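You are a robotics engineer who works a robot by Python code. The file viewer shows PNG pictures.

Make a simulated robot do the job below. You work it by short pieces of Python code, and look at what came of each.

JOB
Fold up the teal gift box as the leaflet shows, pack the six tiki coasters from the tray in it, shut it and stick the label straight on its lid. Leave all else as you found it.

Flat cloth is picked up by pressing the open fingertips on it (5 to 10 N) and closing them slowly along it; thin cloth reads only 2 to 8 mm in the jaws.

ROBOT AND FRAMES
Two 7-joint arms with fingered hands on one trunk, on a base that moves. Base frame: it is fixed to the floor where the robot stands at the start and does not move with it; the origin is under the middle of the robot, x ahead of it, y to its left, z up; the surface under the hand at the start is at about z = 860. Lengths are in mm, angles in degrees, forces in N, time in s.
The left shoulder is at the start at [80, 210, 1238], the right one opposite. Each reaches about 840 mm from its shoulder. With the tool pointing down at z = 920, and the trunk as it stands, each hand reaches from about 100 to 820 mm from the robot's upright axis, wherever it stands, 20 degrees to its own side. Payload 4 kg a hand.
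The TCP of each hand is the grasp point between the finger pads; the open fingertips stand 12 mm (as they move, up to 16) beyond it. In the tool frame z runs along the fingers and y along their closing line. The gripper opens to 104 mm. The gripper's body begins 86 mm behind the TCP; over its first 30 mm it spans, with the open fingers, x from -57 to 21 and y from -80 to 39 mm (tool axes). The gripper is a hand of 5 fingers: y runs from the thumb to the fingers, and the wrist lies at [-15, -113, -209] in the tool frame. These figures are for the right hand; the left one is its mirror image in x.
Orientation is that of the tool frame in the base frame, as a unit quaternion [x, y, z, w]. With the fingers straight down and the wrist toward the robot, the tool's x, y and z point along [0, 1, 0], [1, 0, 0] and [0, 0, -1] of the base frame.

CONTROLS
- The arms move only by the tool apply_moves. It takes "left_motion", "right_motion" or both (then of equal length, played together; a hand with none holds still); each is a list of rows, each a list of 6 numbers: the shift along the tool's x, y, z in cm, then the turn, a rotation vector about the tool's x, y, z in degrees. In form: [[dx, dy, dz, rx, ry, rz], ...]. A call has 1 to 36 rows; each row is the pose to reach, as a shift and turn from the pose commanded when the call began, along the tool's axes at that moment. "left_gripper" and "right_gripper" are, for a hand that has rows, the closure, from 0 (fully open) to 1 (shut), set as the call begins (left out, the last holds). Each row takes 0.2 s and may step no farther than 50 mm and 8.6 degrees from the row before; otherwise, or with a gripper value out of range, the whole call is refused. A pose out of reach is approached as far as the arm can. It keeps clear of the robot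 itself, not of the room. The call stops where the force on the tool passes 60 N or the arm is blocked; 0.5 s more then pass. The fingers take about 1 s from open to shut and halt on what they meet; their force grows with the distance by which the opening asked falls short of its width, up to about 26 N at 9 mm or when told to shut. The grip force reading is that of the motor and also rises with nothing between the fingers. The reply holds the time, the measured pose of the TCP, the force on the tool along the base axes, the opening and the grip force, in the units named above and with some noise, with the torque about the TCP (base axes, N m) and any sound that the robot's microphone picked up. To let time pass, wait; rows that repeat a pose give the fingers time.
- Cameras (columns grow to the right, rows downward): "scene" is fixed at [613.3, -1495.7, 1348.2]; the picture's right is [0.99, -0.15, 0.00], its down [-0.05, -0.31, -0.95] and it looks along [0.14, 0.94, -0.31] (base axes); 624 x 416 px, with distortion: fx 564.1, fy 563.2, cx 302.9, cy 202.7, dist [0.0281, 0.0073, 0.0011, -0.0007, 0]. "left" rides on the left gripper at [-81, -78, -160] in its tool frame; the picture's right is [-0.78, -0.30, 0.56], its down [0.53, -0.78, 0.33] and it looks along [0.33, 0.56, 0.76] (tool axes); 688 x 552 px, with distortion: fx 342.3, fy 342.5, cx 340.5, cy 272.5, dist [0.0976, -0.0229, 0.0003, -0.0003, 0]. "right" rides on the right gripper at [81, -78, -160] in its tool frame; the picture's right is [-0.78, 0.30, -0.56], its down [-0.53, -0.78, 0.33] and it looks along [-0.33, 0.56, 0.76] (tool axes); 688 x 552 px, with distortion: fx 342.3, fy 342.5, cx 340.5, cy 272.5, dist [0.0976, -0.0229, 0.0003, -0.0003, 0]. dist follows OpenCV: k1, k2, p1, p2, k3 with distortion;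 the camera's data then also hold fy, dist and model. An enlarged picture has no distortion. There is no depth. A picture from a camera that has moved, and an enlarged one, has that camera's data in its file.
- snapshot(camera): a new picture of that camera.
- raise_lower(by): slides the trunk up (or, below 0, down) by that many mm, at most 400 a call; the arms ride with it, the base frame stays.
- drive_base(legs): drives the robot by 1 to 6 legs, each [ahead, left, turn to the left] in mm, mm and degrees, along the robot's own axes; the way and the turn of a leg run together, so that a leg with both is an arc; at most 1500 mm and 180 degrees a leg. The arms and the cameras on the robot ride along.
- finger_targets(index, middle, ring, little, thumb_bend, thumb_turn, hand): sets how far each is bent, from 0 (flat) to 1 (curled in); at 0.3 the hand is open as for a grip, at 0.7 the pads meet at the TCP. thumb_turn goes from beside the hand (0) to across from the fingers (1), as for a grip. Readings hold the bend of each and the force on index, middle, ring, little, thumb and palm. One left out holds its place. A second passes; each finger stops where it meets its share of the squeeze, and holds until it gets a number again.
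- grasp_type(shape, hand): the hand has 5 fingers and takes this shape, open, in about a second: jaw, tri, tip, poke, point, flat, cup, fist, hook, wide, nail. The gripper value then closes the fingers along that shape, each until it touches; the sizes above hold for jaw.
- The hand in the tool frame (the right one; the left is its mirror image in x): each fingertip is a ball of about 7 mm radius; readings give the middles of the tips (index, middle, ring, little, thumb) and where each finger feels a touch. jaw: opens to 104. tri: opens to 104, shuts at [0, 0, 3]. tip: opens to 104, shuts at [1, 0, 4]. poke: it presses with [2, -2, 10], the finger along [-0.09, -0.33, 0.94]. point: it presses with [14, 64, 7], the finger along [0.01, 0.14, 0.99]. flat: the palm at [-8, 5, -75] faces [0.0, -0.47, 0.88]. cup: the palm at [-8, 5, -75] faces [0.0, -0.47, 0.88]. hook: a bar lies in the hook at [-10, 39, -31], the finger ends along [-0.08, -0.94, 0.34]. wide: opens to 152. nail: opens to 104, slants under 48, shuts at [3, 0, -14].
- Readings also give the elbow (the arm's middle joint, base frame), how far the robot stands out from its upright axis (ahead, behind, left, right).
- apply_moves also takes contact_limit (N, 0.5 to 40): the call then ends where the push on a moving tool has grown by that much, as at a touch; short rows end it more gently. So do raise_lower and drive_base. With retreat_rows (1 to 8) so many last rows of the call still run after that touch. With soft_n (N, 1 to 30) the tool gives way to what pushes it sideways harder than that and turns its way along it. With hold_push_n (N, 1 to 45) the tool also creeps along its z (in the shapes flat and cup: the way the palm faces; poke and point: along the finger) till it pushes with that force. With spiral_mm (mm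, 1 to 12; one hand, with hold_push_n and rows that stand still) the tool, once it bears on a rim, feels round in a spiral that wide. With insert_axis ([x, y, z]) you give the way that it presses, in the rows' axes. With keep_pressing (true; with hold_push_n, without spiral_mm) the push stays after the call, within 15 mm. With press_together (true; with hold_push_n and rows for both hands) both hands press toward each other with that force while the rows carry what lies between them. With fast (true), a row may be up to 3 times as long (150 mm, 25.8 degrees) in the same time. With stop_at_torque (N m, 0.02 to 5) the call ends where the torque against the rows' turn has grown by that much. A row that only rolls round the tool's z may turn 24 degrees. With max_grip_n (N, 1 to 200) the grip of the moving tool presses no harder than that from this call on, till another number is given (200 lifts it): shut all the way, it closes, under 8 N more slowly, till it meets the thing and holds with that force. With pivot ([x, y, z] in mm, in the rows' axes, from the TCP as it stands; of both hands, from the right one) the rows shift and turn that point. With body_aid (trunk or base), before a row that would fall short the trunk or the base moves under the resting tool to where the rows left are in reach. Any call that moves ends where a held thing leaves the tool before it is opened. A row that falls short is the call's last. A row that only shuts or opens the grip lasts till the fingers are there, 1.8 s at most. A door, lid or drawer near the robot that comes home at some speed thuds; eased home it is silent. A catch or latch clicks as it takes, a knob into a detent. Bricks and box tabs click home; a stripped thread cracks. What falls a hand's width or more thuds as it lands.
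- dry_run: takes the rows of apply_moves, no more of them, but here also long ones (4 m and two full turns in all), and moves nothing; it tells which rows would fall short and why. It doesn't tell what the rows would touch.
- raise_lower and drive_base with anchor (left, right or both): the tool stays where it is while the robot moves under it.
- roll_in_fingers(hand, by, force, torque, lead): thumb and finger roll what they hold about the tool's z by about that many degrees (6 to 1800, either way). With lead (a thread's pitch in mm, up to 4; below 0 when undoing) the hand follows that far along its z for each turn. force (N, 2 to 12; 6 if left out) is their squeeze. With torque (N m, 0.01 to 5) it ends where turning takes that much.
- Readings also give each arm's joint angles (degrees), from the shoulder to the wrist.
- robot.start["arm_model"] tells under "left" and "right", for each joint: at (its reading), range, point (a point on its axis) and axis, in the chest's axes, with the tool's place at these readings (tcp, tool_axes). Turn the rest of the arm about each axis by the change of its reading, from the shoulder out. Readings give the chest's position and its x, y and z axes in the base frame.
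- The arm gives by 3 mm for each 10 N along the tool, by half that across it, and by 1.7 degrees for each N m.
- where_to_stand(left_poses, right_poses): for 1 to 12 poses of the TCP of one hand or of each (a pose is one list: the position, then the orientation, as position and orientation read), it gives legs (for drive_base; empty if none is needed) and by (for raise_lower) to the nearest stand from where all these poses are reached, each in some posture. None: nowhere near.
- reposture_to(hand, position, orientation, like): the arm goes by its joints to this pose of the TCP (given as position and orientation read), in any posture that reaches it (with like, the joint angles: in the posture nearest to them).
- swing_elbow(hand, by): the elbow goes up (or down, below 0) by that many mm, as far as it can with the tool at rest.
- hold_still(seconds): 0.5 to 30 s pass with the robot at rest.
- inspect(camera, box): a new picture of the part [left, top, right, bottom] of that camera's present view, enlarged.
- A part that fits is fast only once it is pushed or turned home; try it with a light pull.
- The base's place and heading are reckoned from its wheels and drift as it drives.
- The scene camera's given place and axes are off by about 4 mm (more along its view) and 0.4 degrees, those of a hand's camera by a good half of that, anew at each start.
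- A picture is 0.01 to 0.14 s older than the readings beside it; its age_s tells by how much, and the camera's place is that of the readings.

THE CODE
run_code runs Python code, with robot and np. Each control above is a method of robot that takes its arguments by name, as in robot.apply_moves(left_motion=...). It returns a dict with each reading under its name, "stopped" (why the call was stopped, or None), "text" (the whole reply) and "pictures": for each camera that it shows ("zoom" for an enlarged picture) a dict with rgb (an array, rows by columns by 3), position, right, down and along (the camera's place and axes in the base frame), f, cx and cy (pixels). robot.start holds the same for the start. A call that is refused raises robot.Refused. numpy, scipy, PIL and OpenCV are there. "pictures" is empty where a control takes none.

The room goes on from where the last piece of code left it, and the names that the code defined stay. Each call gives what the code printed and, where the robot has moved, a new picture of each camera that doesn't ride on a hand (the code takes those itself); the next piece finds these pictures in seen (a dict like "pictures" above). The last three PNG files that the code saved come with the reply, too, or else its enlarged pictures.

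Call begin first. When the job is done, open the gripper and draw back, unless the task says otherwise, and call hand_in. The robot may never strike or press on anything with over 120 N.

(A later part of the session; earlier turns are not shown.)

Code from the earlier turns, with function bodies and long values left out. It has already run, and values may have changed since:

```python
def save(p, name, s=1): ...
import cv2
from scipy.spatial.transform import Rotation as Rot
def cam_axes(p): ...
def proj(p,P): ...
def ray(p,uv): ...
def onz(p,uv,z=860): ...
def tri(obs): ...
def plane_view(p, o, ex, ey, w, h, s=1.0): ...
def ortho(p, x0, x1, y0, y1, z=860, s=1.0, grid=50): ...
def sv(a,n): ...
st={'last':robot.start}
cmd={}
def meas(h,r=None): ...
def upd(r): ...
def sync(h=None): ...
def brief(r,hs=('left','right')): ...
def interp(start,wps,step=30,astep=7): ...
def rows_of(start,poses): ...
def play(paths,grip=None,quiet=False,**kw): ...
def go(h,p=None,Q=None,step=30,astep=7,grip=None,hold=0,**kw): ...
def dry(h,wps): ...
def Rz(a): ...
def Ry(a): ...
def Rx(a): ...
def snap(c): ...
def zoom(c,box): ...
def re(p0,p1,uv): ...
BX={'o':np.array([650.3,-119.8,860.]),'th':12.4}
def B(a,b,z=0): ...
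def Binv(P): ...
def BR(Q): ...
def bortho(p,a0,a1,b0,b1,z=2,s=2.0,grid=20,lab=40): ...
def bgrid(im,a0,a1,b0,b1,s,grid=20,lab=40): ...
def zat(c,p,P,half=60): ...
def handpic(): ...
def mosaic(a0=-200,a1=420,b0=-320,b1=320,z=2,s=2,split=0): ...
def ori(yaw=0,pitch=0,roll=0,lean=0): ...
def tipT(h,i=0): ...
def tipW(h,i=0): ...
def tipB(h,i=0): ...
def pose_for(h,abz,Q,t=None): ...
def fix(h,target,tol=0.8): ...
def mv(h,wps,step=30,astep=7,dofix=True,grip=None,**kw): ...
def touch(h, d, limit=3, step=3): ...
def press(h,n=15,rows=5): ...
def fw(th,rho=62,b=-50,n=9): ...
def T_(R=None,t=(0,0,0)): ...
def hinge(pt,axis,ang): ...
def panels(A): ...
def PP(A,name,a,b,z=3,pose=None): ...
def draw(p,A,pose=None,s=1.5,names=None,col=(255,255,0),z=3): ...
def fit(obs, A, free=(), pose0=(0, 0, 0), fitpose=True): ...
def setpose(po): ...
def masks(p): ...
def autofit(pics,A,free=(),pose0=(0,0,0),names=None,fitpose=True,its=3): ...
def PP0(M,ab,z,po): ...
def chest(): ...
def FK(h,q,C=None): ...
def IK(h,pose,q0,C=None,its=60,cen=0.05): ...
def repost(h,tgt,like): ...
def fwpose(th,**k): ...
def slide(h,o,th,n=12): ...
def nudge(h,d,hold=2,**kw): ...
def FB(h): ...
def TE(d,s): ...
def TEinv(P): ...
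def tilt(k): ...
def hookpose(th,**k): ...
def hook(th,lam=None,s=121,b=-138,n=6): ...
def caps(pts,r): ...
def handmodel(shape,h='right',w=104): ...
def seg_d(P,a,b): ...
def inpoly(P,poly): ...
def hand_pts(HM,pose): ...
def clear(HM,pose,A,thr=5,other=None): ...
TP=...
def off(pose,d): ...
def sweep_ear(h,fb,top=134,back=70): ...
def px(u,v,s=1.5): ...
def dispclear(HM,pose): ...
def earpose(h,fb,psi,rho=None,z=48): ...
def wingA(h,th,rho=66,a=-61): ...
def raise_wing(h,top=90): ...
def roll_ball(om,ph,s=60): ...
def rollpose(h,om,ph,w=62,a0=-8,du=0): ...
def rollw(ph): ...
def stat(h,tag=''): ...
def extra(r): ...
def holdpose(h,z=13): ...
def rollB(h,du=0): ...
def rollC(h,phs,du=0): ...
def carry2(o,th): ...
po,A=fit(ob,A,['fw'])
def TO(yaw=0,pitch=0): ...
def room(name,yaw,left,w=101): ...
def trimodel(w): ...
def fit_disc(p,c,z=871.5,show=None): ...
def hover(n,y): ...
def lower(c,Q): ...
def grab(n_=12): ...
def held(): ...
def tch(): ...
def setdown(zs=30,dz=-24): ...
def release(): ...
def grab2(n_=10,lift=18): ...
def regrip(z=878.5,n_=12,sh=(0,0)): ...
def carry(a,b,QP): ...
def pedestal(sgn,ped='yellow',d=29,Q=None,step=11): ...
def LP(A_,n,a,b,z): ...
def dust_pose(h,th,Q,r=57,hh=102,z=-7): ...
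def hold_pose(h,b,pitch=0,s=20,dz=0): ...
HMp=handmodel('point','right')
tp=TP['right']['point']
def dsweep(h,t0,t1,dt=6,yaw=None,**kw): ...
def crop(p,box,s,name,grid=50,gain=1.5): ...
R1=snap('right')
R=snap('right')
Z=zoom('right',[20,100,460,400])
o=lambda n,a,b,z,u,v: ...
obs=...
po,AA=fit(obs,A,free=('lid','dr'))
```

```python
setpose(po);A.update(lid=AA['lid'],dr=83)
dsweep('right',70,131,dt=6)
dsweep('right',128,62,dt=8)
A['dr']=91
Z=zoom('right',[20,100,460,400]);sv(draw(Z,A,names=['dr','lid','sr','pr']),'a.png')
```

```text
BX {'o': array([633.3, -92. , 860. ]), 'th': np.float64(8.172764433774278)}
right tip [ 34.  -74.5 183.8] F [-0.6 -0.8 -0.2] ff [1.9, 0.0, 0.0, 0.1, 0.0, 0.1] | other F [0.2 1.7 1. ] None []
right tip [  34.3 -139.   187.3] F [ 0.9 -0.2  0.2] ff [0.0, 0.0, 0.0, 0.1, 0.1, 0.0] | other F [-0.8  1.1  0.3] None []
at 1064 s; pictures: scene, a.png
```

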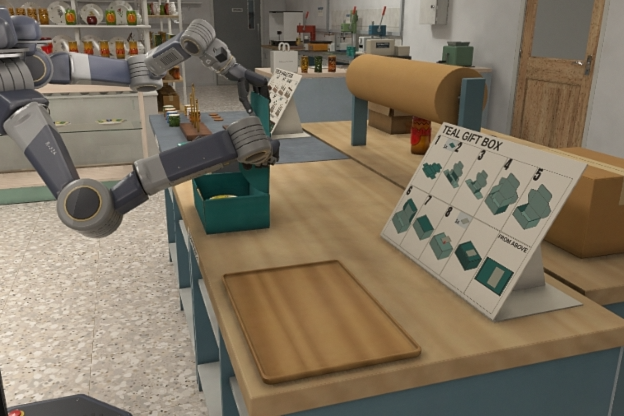

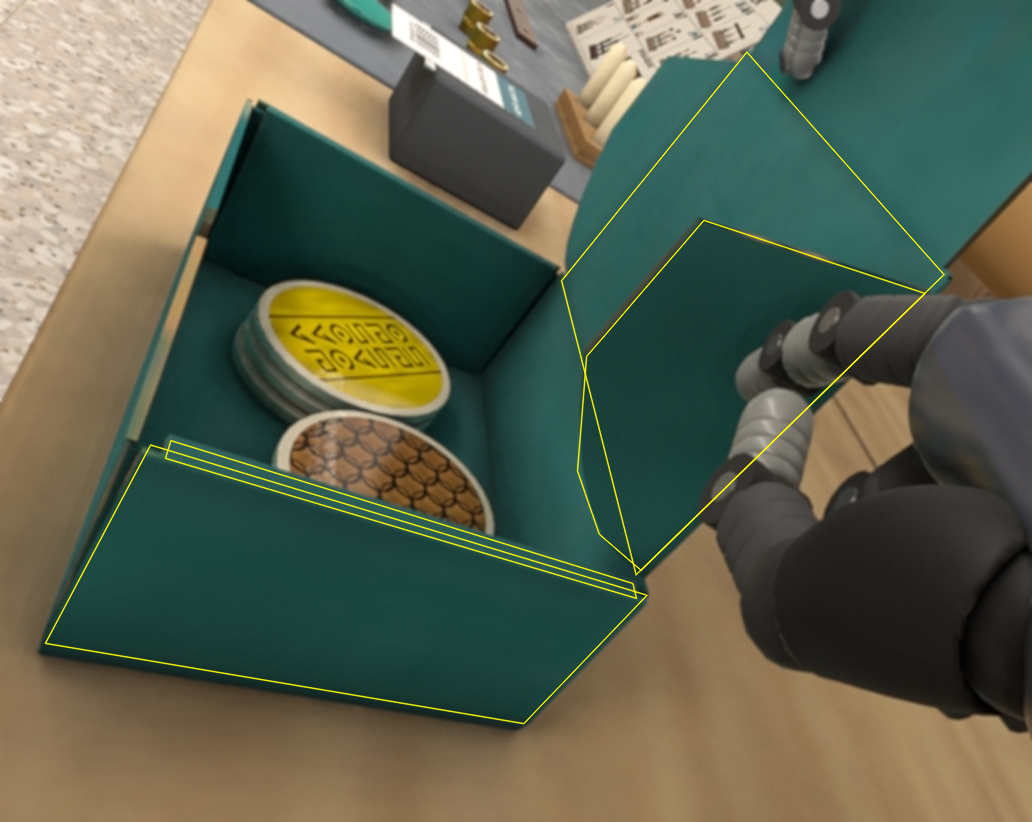

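```python
mv('right',[pose_for('right',(10,-230,220),ori(60,30),tp)],dofix=False)
r=upd(robot.apply_moves(left_motion=[[0]*6]*4,left_gripper=0.62,max_grip_n=200));print(r['left_gripper_width'],r['stopped'])
sync('left')
p,Q=cmd['left'];mv('left',[(p+[0,0,95],Q),(B(-30,230,340),ori(-30,20))],dofix=False)
r=upd(robot.grasp_type(shape='point',hand='left'));r=upd(robot.grasp_type(shape='jaw',hand='right'))
tl=TP['left']['point']
print(dry('left',[pose_for('left',(20,260,200),ori(-60,30),tl),pose_for('left',(107,222,190),ori(-60,30),tl),pose_for('left',(107,165,186),ori(-60,30),tl)])[:300].split('\n')[0])
mv('left',[pose_for('left',(20,260,200),ori(-60,30),tl)])
mv('right',[(B(-40,-240,340),ori(25,20)),hold_pose('right',-45,8,dz=90)],grip=0.62)
R=snap('right');L=snap('left');sv(draw(R,A),'a.png');sv(draw(L,A),'b.png')
```

```text
right tip [   9.5 -229.5  218.9] F [-0.6  0.3 -0.1] J [ 58.6  49.6 -39.6  77.9  95.3 -87.  -60.4] elbow [-350.5 -413.8  168.6]
39.0 None
left tip [-11.4 209.1 345.1] F [-0.   0.4 -0.2] J [ 60.2  71.7 -42.6 106.   77.6 -82.1   1.8] elbow [-334.8  449.1  268.2]
every row is in reach
left tip [ 21.6 259.5 199.6] F [-0.4  0.7 -0.3] J [ 59.1  54.8 -41.9  64.2 100.2 -88.4 -70.8] elbow [-350.   410.3  189.4]
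right tip [114.1 -38.7 343.2] F [ 0.2  0.5 -0.3] J [ 11.6  92.4 -58.6  73.6  44.2 -93.7  49.1] elbow [-163.9 -294.1  380.3]
at 1082 s; pictures: scene, a.png, b.png
```

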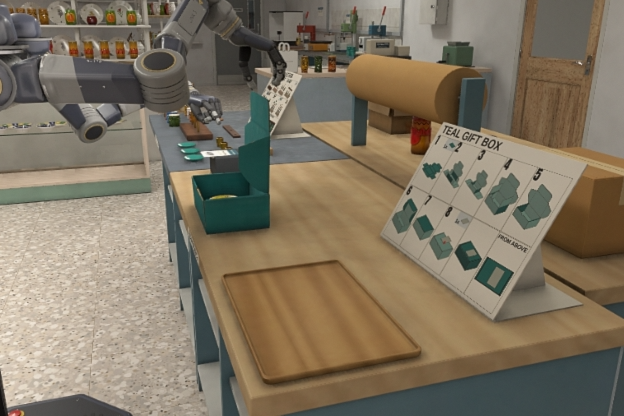

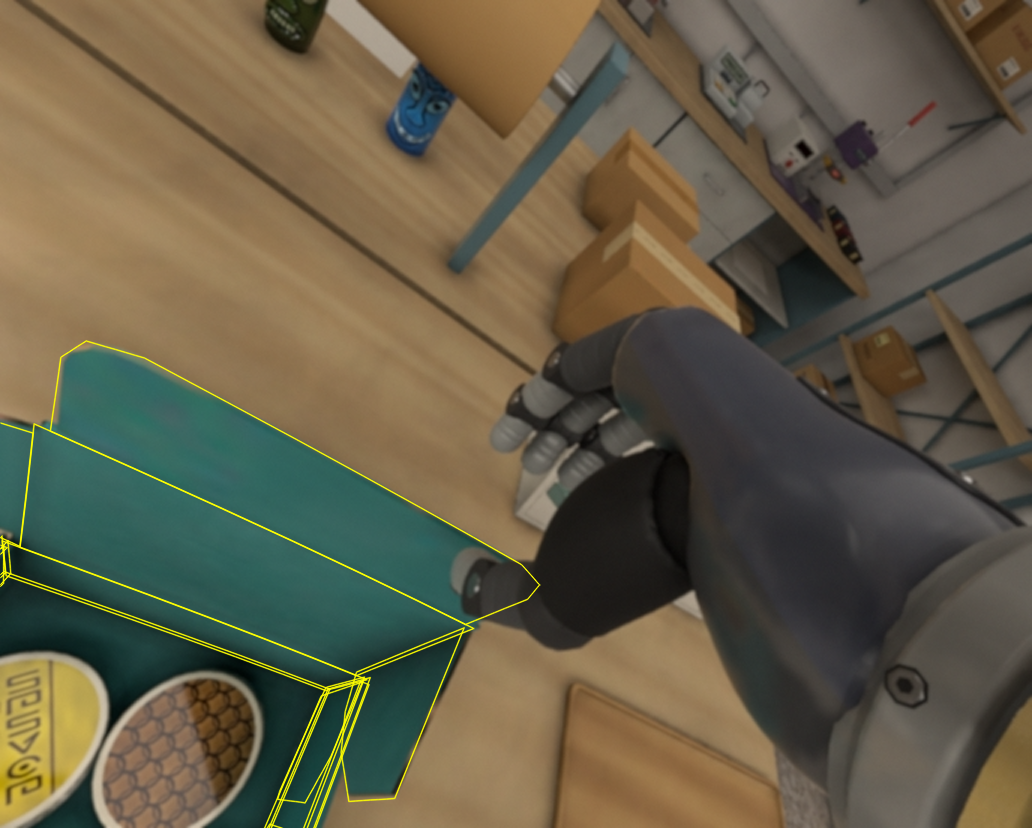

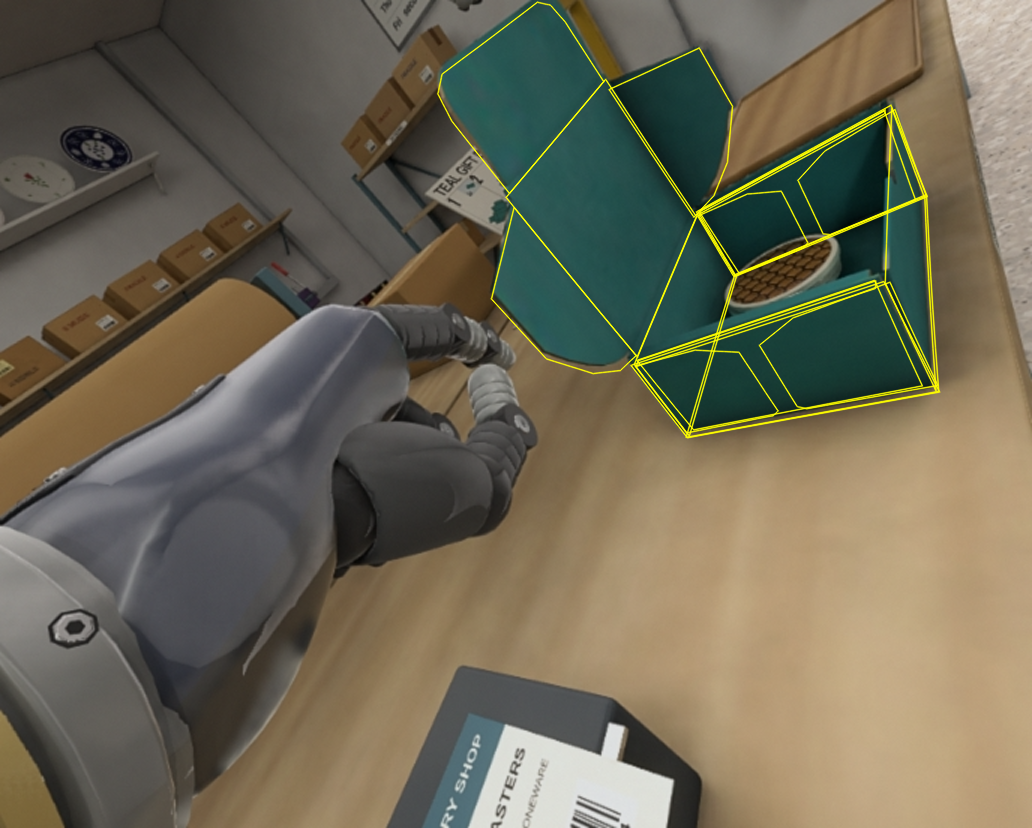

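```python
HMl=handmodel('point','left')
hp=hold_pose('right',-5,8)
for t in(0,45,90,135): print('   ',t,clear(HMl,dust_pose('left',t,ori(-70,30)),{**A,'dl':t},8,other=(handmodel('jaw','right',3),hp)))
mv('right',[hold_pose('right',-5,8,dz=85),hp],step=15)
r=upd(robot.apply_moves(right_motion=[[0]*6]*8,right_gripper=1.0,max_grip_n=8));brief(r,['right'])
Q=ori(-60,30)
mv('left',[pose_for('left',(109,222,190),Q,tl),pose_for('left',(109,164,186),Q,tl)],step=20)
dsweep('left',-10,45)
dsweep('left',45,90)
A['dl']=90
L=snap('left');sv(draw(L,A),'a.png')
Z=zoom('left',[228,100,668,400]);sv(np.clip(cv2.resize(Z['rgb'],None,fx=1.5,fy=1.5,interpolation=cv2.INTER_CUBIC)*1.5,0,255).astype(np.uint8),'b.png')
```

```text
0 ['index-dl -5', 'tip-dl -3']
    45 ['index-dl 4', 'tip-dl 0']
    90 ['tip-dl -0']
    135 ['tip-dl -0']
right tip [114.3  -0.4 253. ] F [ 0.7 -0.5  0.3] J [  7.9  82.5 -65.3  75.   36.4 -88.2  56.1] elbow [-165.2 -278.6  335.4]
R p [ 720.5  -85.7 1113.3] cmd-p [ 0.1 -0.2  0.3] dR 0.2 F [-0.2  0.8  0.1] w 2.8 ff [1.7 1.1 2.3 1.8 7.  0.1]
  >> right joints allow a turn about the tool's z of: [80.0, -110.0]
left tip [109.3 163.1 186. ] F [-0.2  0.  -0.2] J [ 41.2  58.1 -42.4  54.3  97.9 -74.9 -70.2] elbow [-287.9  372.3  206.6]
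left tip [ 47.6 152.1 187.5] F [2.6 1.9 0.8] ff [2.2, 0.1, 0.1, 0.0, 0.0, 0.1] | other F [-2.  -0.5 -0.4] None []
left tip [ 23.3 113.9 187.6] F [0.2 0.8 1.2] ff [1.4, 0.1, 0.0, 0.0, 0.0, 0.1] | other F [-0.4 -0.7  0.9] None []
at 1098 s; pictures: scene, a.png, b.png
```

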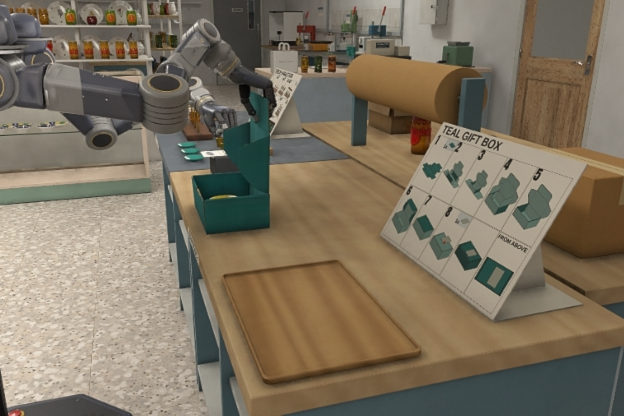

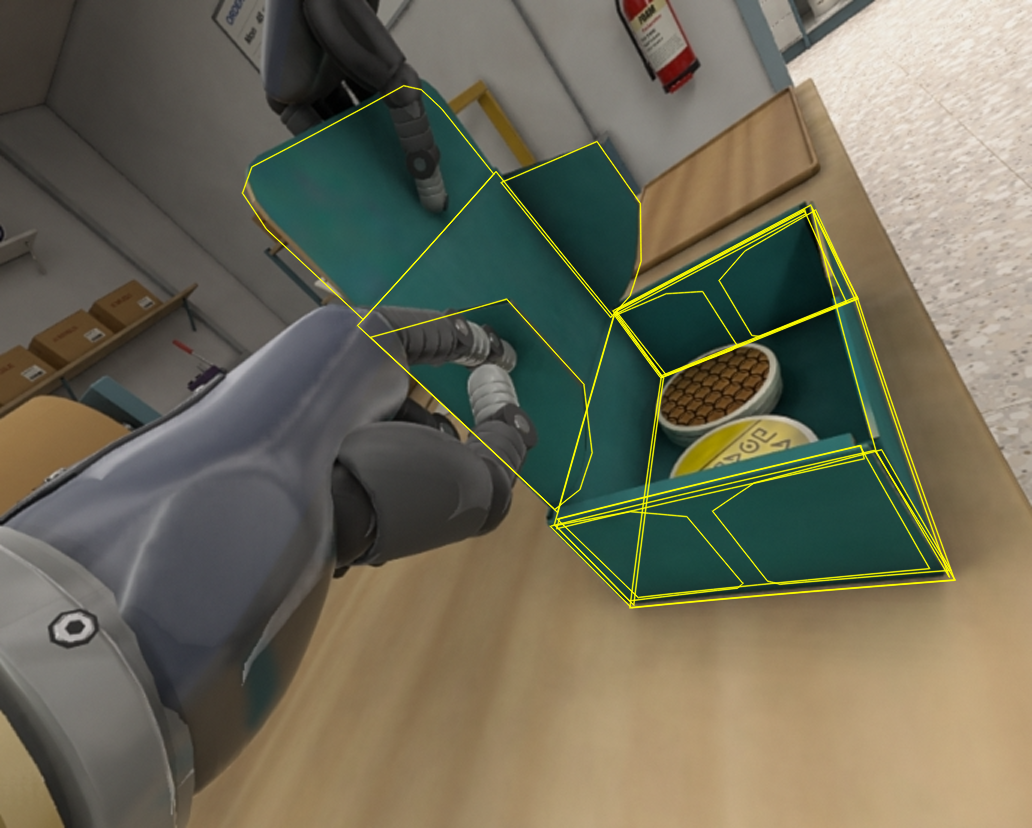

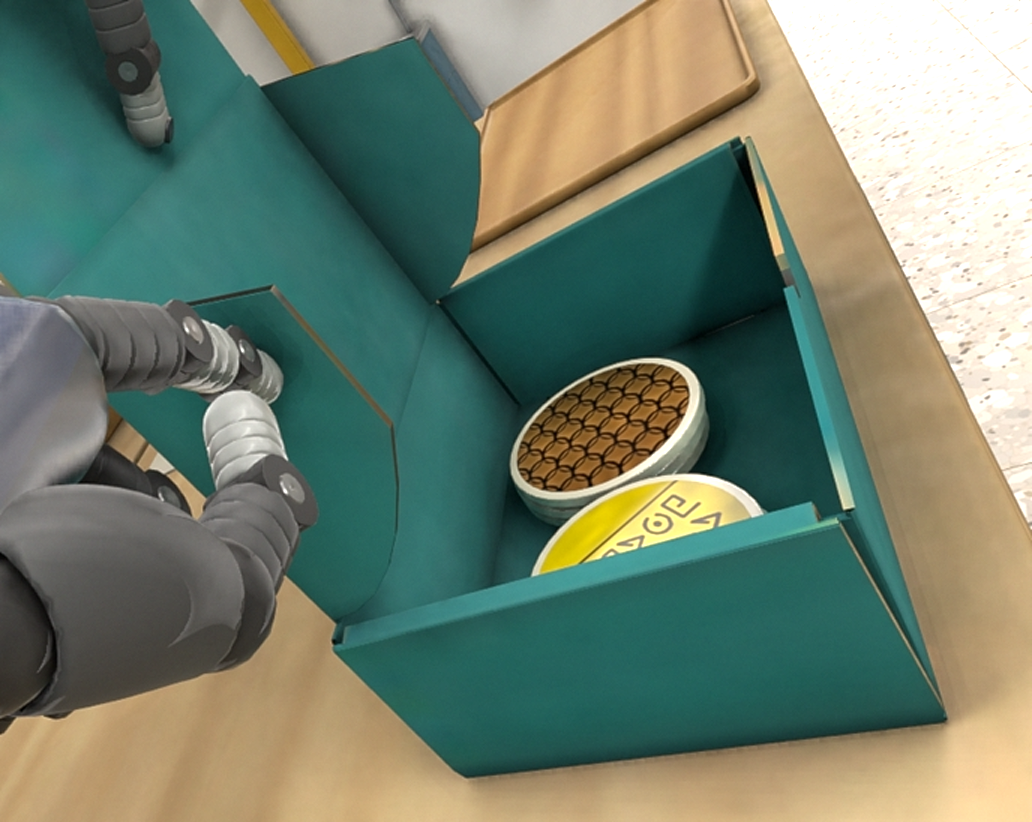

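```python
o=lambda n,a,b,z,u,v:(Z,1.5,n,a,b,z,(u,v))
obs=[o('sl',-78,118,0,947,720),o('sl',78,118,0,467,778),o('sl',-78,201.5,0,840,524),o('sl',78,201.5,0,333,648),o('sr',-78,-201.5,0,738,137),o('dl',279,180,3,274,286),o('dl',227,180,3,393,424),o('dr',279,-180,3,414,38),o('lid',311,-106.5,1.5,247,75)]
po,AA=fit(obs,A,free=('lid','dl'))
BXR=dict(o=BX['o'].copy(),th=BX['th'])
setpose(po);A['lid']=AA['lid']
dsweep('left',92,127,dt=5)
dsweep('left',124,62,dt=8)
A['dl']=87
Z=zoom('left',[228,100,668,400]);sv(np.clip(draw(Z,A,names=['dl'])*1.3,0,255).astype(np.uint8),'b.png')
```

```text
pose [ 2.4 -5.4  0.3] {'lid': -2.1, 'dl': 86.6} res mm [ 0.9 -0.2 -1.3  0.2 -1.1 -0.6  0.6  0.9 -0.3  0.2 -0.5 -0.3  0.4  0.2  0.  -1.6  1.8  2. ]
BX {'o': array([636.5, -96.9, 860. ]), 'th': np.float64(8.435707022379251)}
left tip [ 28.2  79.1 187.3] F [-0.7  2.5 -0.4] ff [2.0, 0.1, 0.0, 0.0, 0.1, 0.0] | other F [ 1.  -0.7  0.9] None []
left tip [ 34.1 140.3 187.6] F [-0.1 -0.4  0.1] ff [0.0, 0.0, 0.0, 0.0, 0.0, 0.0] | other F [ 0.2 -0.4  0.2] None []
at 1102 s; pictures: scene, b.png
```

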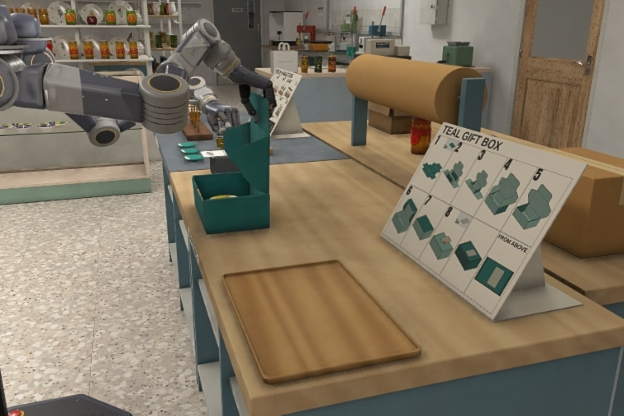

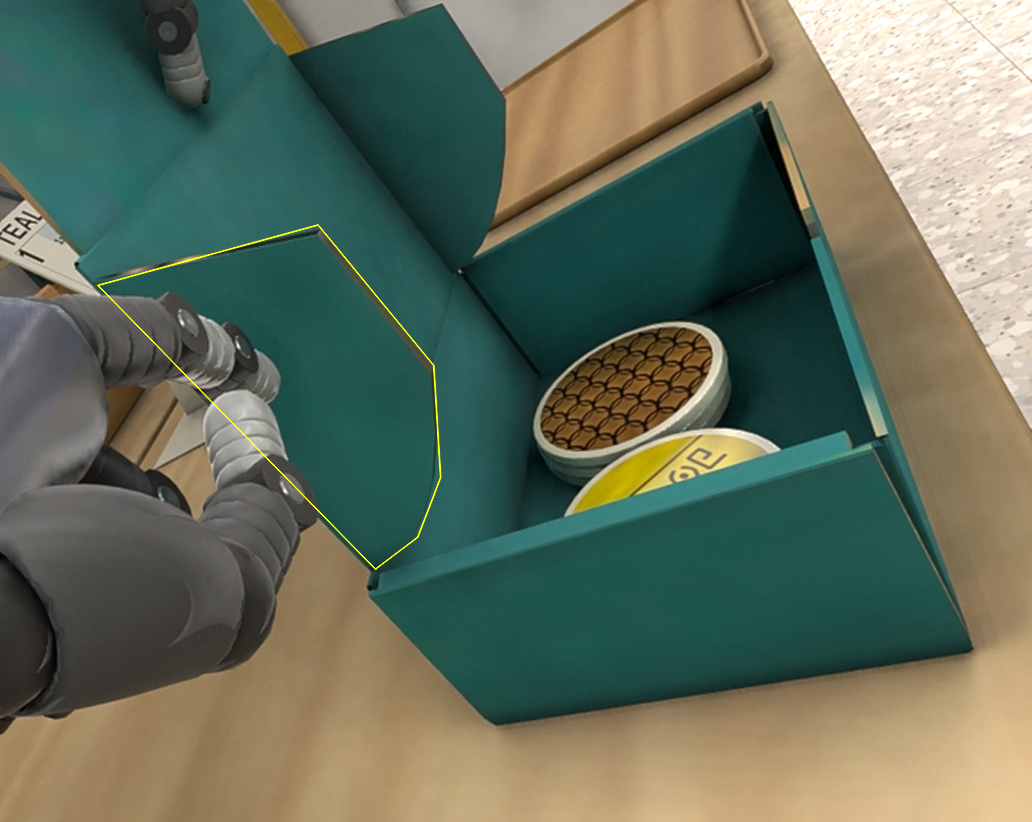

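```python
dsweep('left',70,131.5,dt=6)
dsweep('left',128,62,dt=8)
A['dl']=90
Z=zoom('left',[228,100,668,400]);sv(np.clip(draw(Z,A,names=['dl'])*1.3,0,255).astype(np.uint8),'b.png')
BXL=dict(o=BX['o'].copy(),th=BX['th'])
R=snap('right');sv(np.clip(draw(R,A,names=['dl','dr','sl','pl','sr','pr'])*1.3,0,255).astype(np.uint8),'a.png')
```

```text
left tip [ 30.3  76.6 188.4] F [-0.   1.7  0.2] ff [2.0, 0.0, 0.1, 0.1, 0.0, 0.0] | other F [-0.8 -1.2  0.5] None []
left tip [ 34.1 140.1 187.9] F [-0.1 -0.6  0.2] ff [0.1, 0.0, 0.0, 0.0, 0.0, 0.0] | other F [-0.7 -0.2 -0.4] None []
at 1108 s; pictures: scene, b.png, a.png
```

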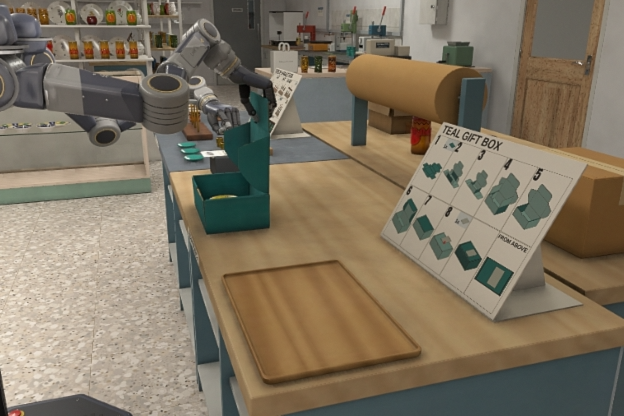

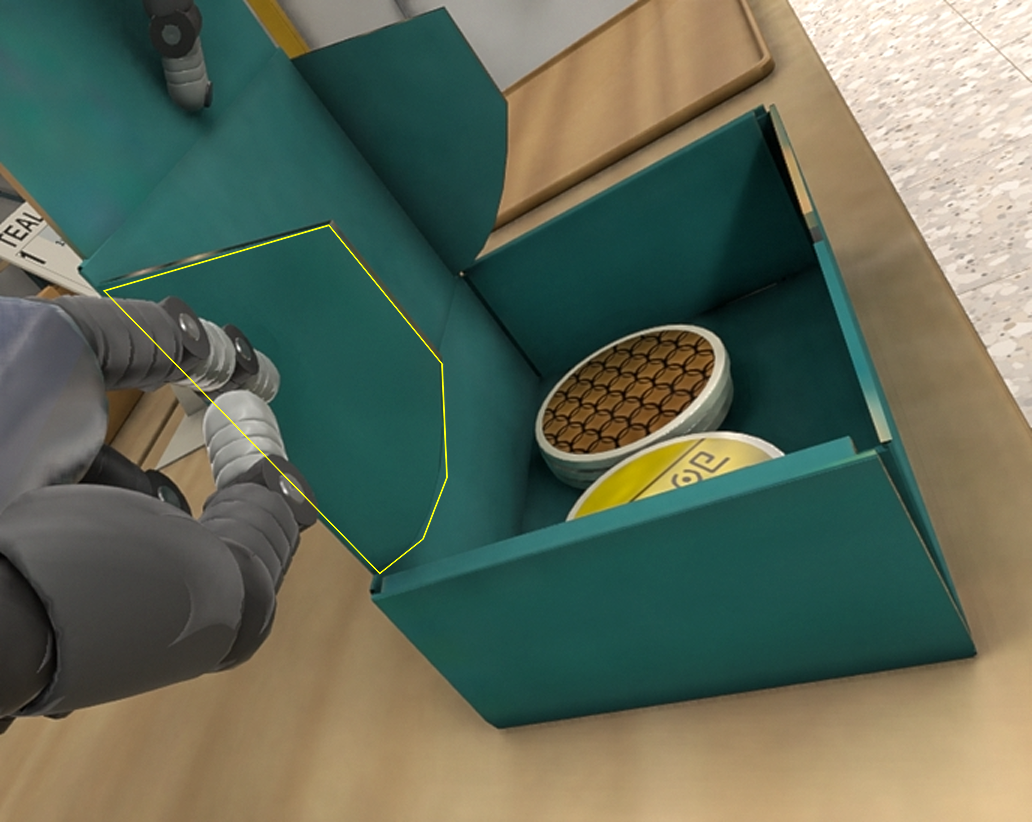

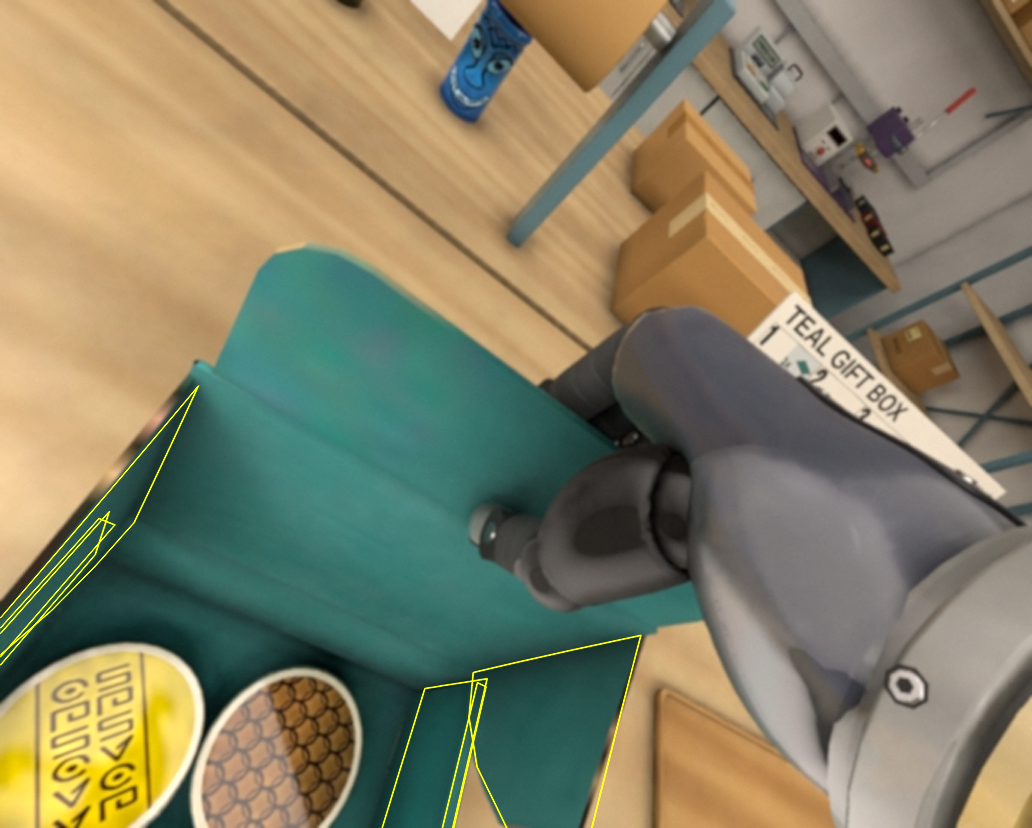

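```python
def Qhs(h,yawz,dip=0):
    z=np.array([np.cos(np.radians(yawz))*np.cos(np.radians(dip)),np.sin(np.radians(yawz))*np.cos(np.radians(dip)),-np.sin(np.radians(dip))])
    y=np.array([-np.sin(np.radians(yawz)),np.cos(np.radians(yawz)),0])*(1 if h=='left' else -1)
    return BR(Rot.from_matrix(np.c_[np.cross(y,z),y,z]))
def tuck_pose(h,th,Q,s=62,b=-30,lid=None,z=-7):
    AA={**A,'tuck':th}
    if lid is not None: AA['lid']=lid
    return pose_for(h,LP(AA,'tuck',311+s,b,z),Q,TP[h]['point'])
for yz,dip in[(-55,0),(-65,0),(-65,8)]:
    Qs=Qhs('left',yz,dip);sp=pose_for('left',LP(A,'lid',160.5+119,-10,10),Qs,tl)
    pre=pose_for('left',(-70,30,215),Qs,tl)
    print(yz,dip,dry('left',[pose_for('left',(-40,230,230),ori(-60,30),tl),pre,sp])[:250].split('\n')[0])
    for t in(0,60,100): print('   ',t,clear(HMl,sp,{**A,'tuck':t},8,other=(HMp,tuck_pose('right',t,ori(60,30)))))
for t in(-15,0,30,60,100): print(t,clear(HMp,tuck_pose('right',t,ori(60,30)),{**A,'tuck':max(t,0)},8))
print(dry('right',[off(cmd['right'],[0,0,90])]+[tuck_pose('right',t,ori(60,30)) for t in(-20,0,30,60,100)])[:300])
```

```text
-55 0 every row is in reach
    0 ['tip-lid -0']
    60 ['tip-lid -0']
    100 ['tip-lid -0', 'thumb-OTHER.tip 19']
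-65 0 every row is in reach
    0 ['tip-lid -0']
    60 ['tip-lid -0']
    100 ['tip-lid -0']
-65 8 every row is in reach
    0 ['tip-lid -0']
    60 ['tip-lid -0']
    100 ['palm-tuck -1', 'index-tuck 8', 'tip-lid -0', 'thumb-tuck 4', 'thumb-OTHER.tip 21']
-15 ['index-tuck 5', 'curl-tuck 1', 'thumb-tuck -10']
0 ['index-tuck -6', 'tip-tuck -4', 'curl-tuck -9', 'thumb-tuck 5']
30 ['index-tuck 2', 'tip-tuck 0', 'curl-tuck -8', 'thumb-tuck -1']
60 ['tip-tuck 0', 'curl-tuck -5', 'thumb-tuck -0']
100 ['tip-tuck 0', 'curl-tuck 2']
every row is in reach
right fingertips at the last pose, as now bent (base frame): [[650.0, -173.0, 1062.0], [666.0, -179.0, 1062.0], [682.0, -186.0, 1065.0], [694.0, -197.0, 1075.0], [651.0, -186.0, 1056.0]]
at 1108 s; pictures: scene
```

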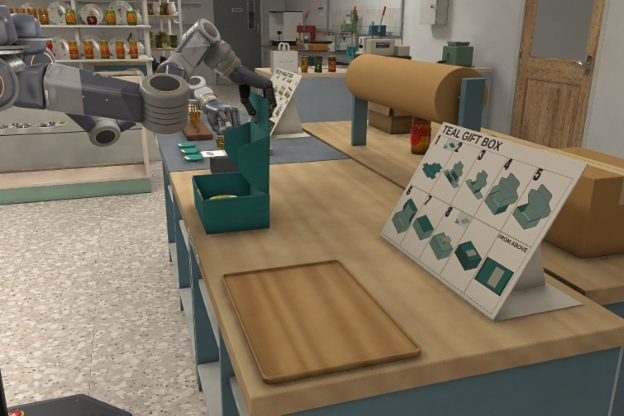

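```python
HMk=handmodel('poke','right');tk=TP['right']['poke']
def tuck_pose(h,th,Q,s=62,b=-30,lid=None,z=-7,t=None):
    AA={**A,'tuck':th}
    if lid is not None: AA['lid']=lid
    return pose_for(h,LP(AA,'tuck',311+s,b,z),Q,t)
Qs=Qhs('left',-65,0);sp=pose_for('left',LP(A,'lid',160.5+119,-10,10),Qs,tl)
for yaw,pitch in[(10,5),(25,10),(25,20)]:
    Q=ori(yaw,pitch);print(yaw,pitch,dry('right',[off(cmd['right'],[0,0,90])]+[tuck_pose('right',t,Q,t=tk) for t in(-15,0,30,60,100)])[:200].split('\n')[0])
    for t in(-12,0,30,60,100): print('  ',t,clear(HMk,tuck_pose('right',t,Q,t=tk),{**A,'tuck':max(t,0)},8,other=(HMl,sp)))
```

```text
10 5 every row is in reach
   -12 ['thumb-tuck 2']
   0 ['index-tuck 5', 'tip-tuck 0']
   30 ['tip-tuck -0']
   60 ['tip-tuck -0']
   100 ['tip-tuck -0']
25 10 every row is in reach
   -12 ['thumb-tuck 0']
   0 ['index-tuck 3', 'tip-tuck 0']
   30 ['tip-tuck -0']
   60 ['tip-tuck -0']
   100 ['tip-tuck -0']
25 20 every row is in reach
   -12 ['thumb-tuck -1']
   0 ['index-tuck 1', 'tip-tuck 0']
   30 ['tip-tuck -0']
   60 ['tip-tuck -0']
   100 ['tip-tuck -0']
at 1108 s; pictures: scene
```

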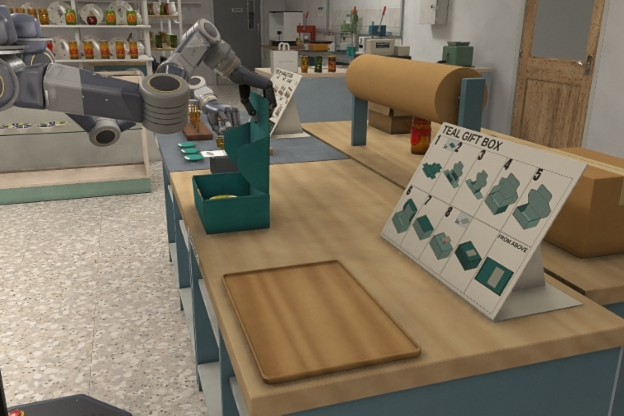

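```python
pre=pose_for('left',(-70,30,215),Qs,tl)
mv('left',[pose_for('left',(-40,230,230),ori(-60,30),tl)],dofix=False)
mv('left',[pose_for('left',(-80,130,225),Qs,tl),pre],astep=6)
sp0=pose_for('left',LP(A,'lid',160.5+119,-10,22),Qs,tl)
print(clear(HMl,sp0,A,10,other=(handmodel('jaw','right',3),cmd['right'])))
mv('left',[sp0],step=20)
L=snap('left');sv(draw(L,A,names=['lid','dl','dr','tuck']),'a.png')
```

```text
left tip [-40.6 229.2 230.1] F [ 0.3  0.1 -0.1] J [ 66.7  46.9 -42.2  85.8  98.  -90.2 -58.2] elbow [-393.5  404.   163.4]
left tip [-68.5  28.  212.2] F [-0.9 -0.3  0.3] J [ 75.2 -59.7 -44.6 123.4  57.3 -67.2 -14.6] elbow [-539.4  -47.6  241.5]
[]
left tip [ 60.6 -10.1 203.6] F [ 0.1 -0.2 -0.1] J [ 94.6 -48.5 -75.2 100.3  46.5 -50.4  -5.2] elbow [-460.7  -21.7  182.1]
at 1119 s; pictures: scene, a.png
```

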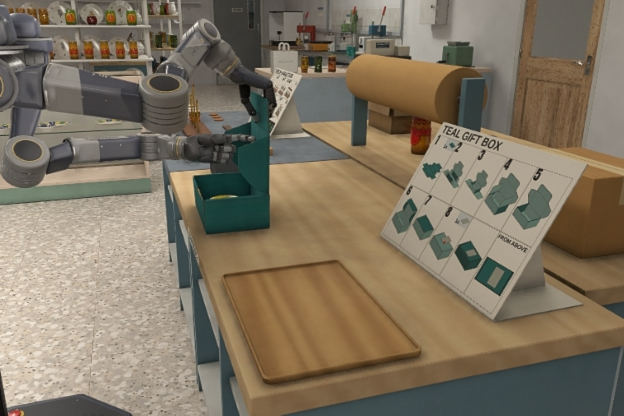

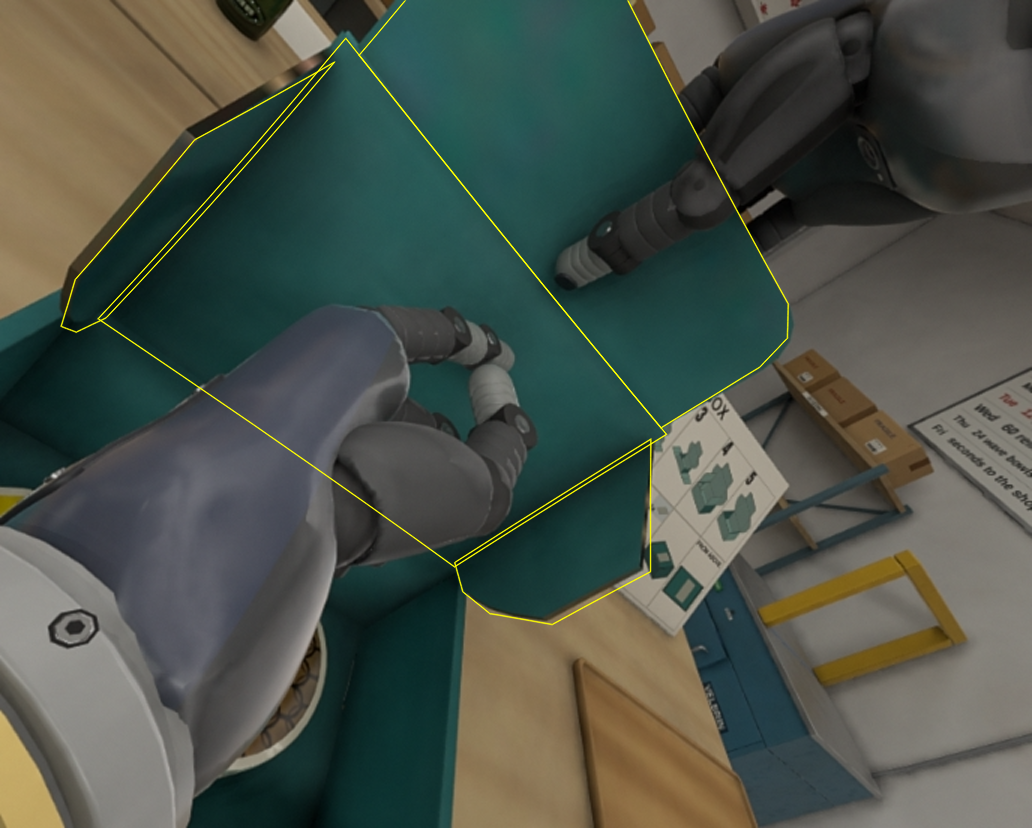

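```python
mv('left',[pose_for('left',LP(A,'lid',160.5+119,-10,10.5),Qs,tl)],step=4)
print(st['last']['left_finger forces'])
r=upd(robot.apply_moves(right_motion=[[0]*6]*4,right_gripper=0.62,max_grip_n=200));sync('right')
p,Q=cmd['right'];mv('right',[(p+[0,0,92],Q)],dofix=False)
r=upd(robot.grasp_type(shape='poke',hand='right'));r=upd(robot.hold_still(seconds=0.6));print(r['right_fingertips'])
QT=ori(10,5)
t0=tuck_pose('right',0,QT,s=67,b=-10,z=-18,t=tk)
mv('right',[off(t0,[0,0,45]),t0],step=15)
R=snap('right');L=snap('left');sv(draw(L,A,names=['lid','dl','dr','tuck']),'a.png')
save(zoom('scene',[180,60,320,240]),'b.png')
```

```text
left tip [ 70.8 -11.2 204. ] F [-1.2  0.2  0.2] J [ 97.4 -48.4 -77.4  98.4  46.2 -50.5  -5.2] elbow [-454.1  -22.7  181.6]
[1.3, 0.0, 0.1, 0.1, 0.0, 0.0]
right tip [113.2   4.1 348.2] F [-0.  -0.1  0.2] J [  4.6  94.  -59.9  67.6  42.9 -93.9  50.6] elbow [-165.8 -254.4  390.8]
[[3.2, 1.1, 3.0], [-8.4, -3.8, -47.9], [-25.3, -6.7, -55.1], [-38.0, -8.0, -62.2], [6.7, -2.5, -41.2]]
right tip [103.8 -10.2 301. ] F [-0.6  0.7  0.4] J [  8.9  88.4 -59.   66.5  47.5 -85.1  38. ] elbow [-167.  -273.   362.3]
at 1130 s; pictures: scene, a.png, b.png
```

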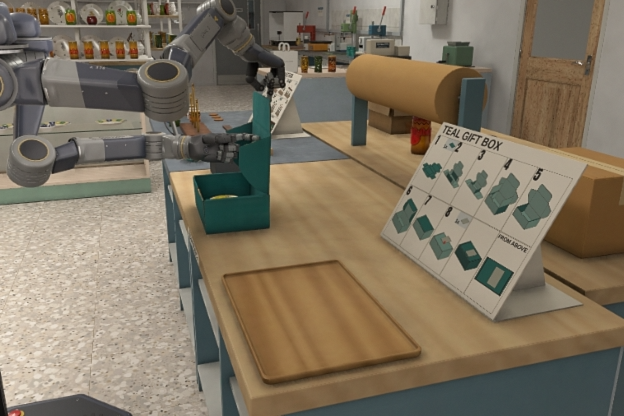

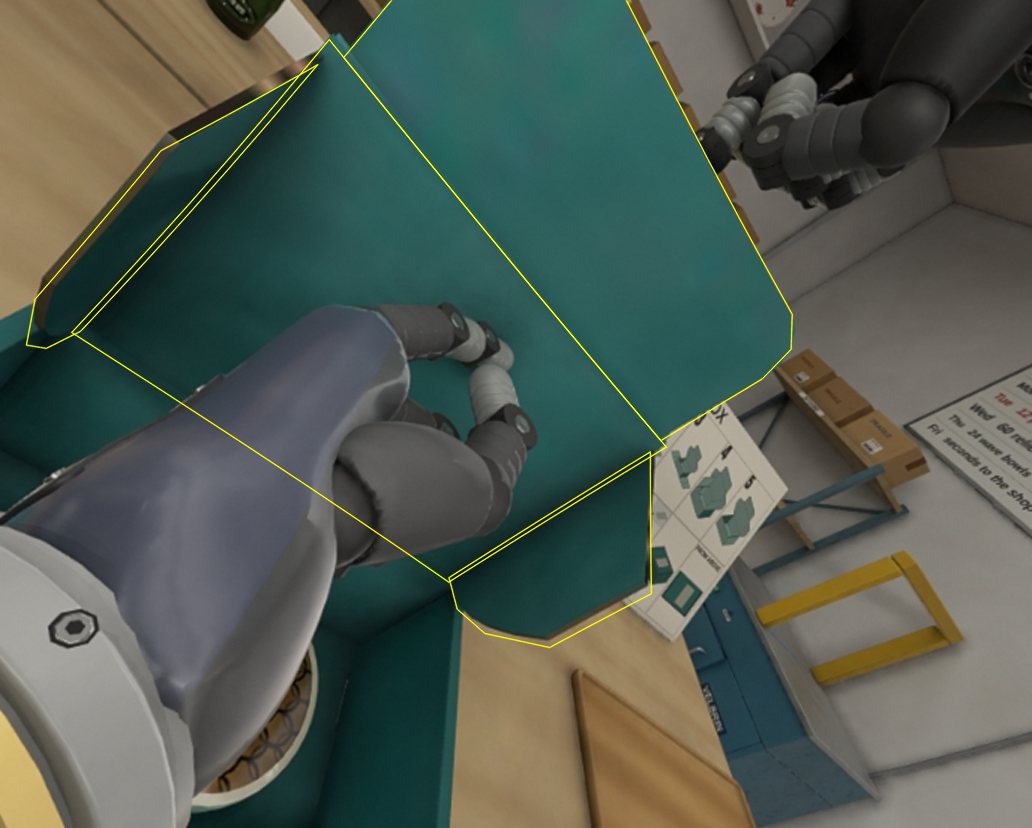

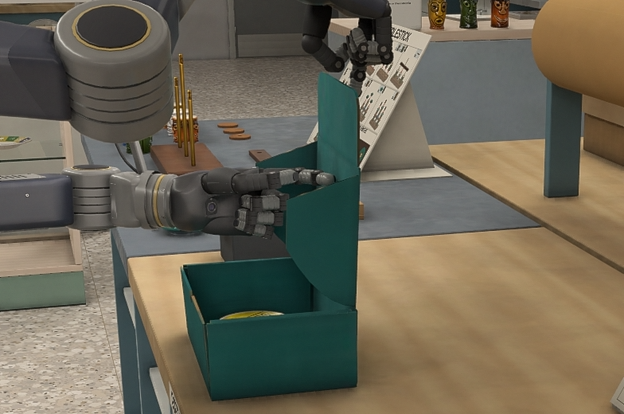

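```python
def tsweep(t0,t1,dt=6,**kw):
    ts=np.linspace(t0,t1,int(np.ceil(abs(t1-t0)/dt))+1)
    W=[tuck_pose('right',t,QT,s=np.interp(t,[0,30],[66,62]),b=-10,t=tk,**kw) for t in ts]
    r=play({'right':interp(cmd['right'],W,8,5)+[W[-1]]*2},quiet=True)
    print('tip',tipB('right'),'F',FB('right'),'ff',r['right_finger forces'],'| left F',FB('left'),r['left_finger forces'],r['stopped'],extra(r))
A['lid']=-3
tsweep(0,50)
A['tuck']=50
SB=[180,60,320,240]
Zs=zoom('scene',SB);sv(draw(Zs,A,names=['lid','dr','tuck','sr']),'b.png')
L=snap('left');sv(draw(L,A,names=['lid','dl','dr','tuck']),'a.png')
```

```text
tip [ 47.6  -9.6 282.4] F [2.3 0.7 3.9] ff [4.7, 0.0, 0.0, 0.0, 0.0, 0.0] | left F [-6.1 -0.5 -0.1] [6.1, 0.0, 0.0, 0.0, 0.0, 0.1] None []
at 1133 s; pictures: scene, b.png, a.png
```

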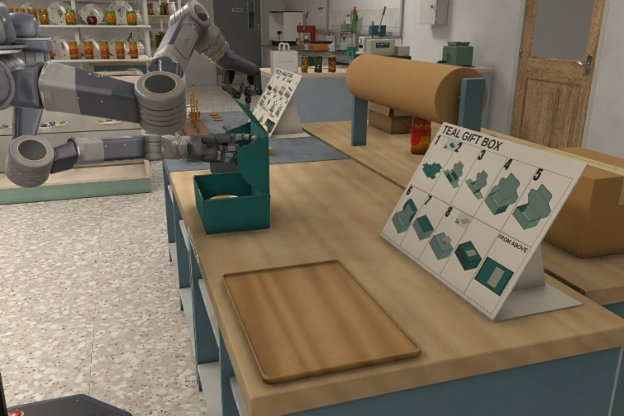

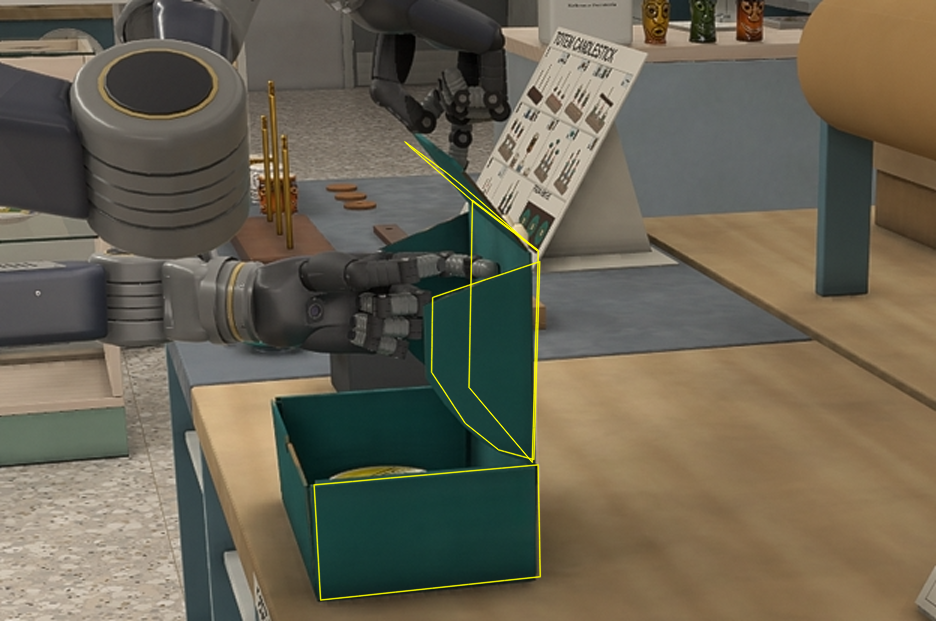

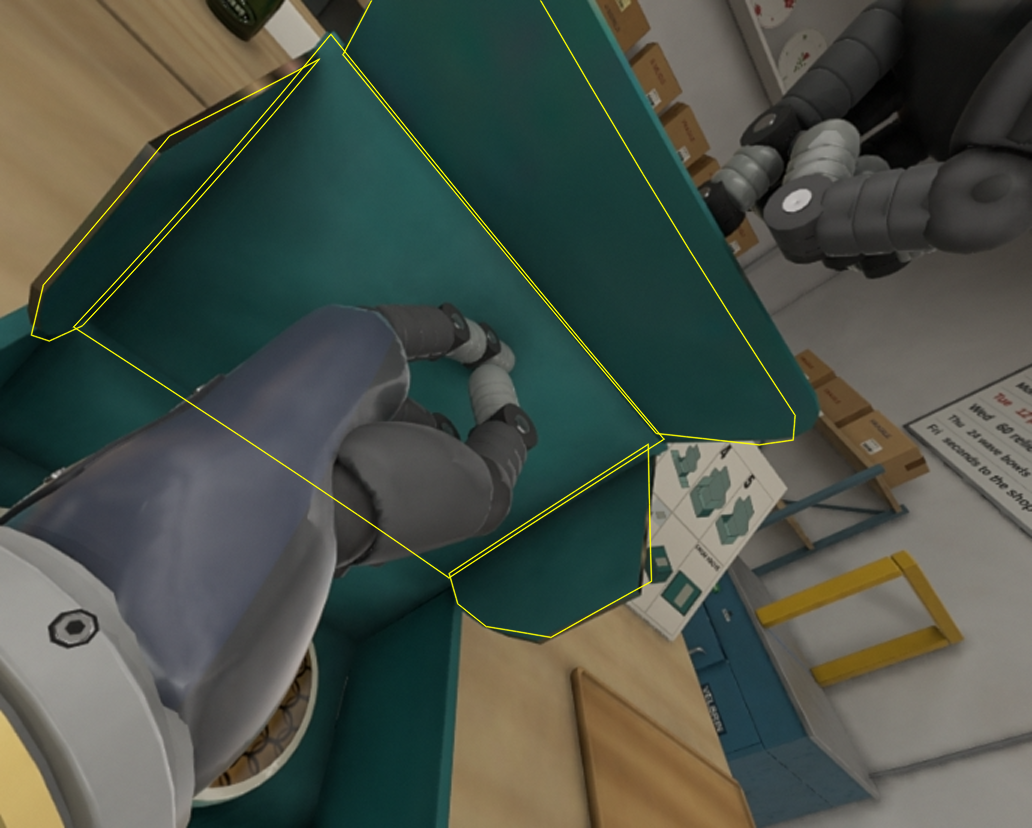

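```python
A['lid']=-1.5
tsweep(52,98)
A['tuck']=95
Zs=zoom('scene',SB);sv(draw(Zs,A,names=['lid','dr','tuck','sr']),'b.png')
L=snap('left');sv(draw(L,A,names=['lid','dl','dr','tuck']),'a.png')
```

```text
tip [ 13.8  -9.8 239.8] F [ 1.1 -0.7  2.4] ff [2.8, 0.1, 0.1, 0.0, 0.0, 0.1] | left F [-1.5  0.   0.9] [1.4, 0.1, 0.0, 0.0, 0.0, 0.0] None []
at 1136 s; pictures: scene, b.png, a.png
```

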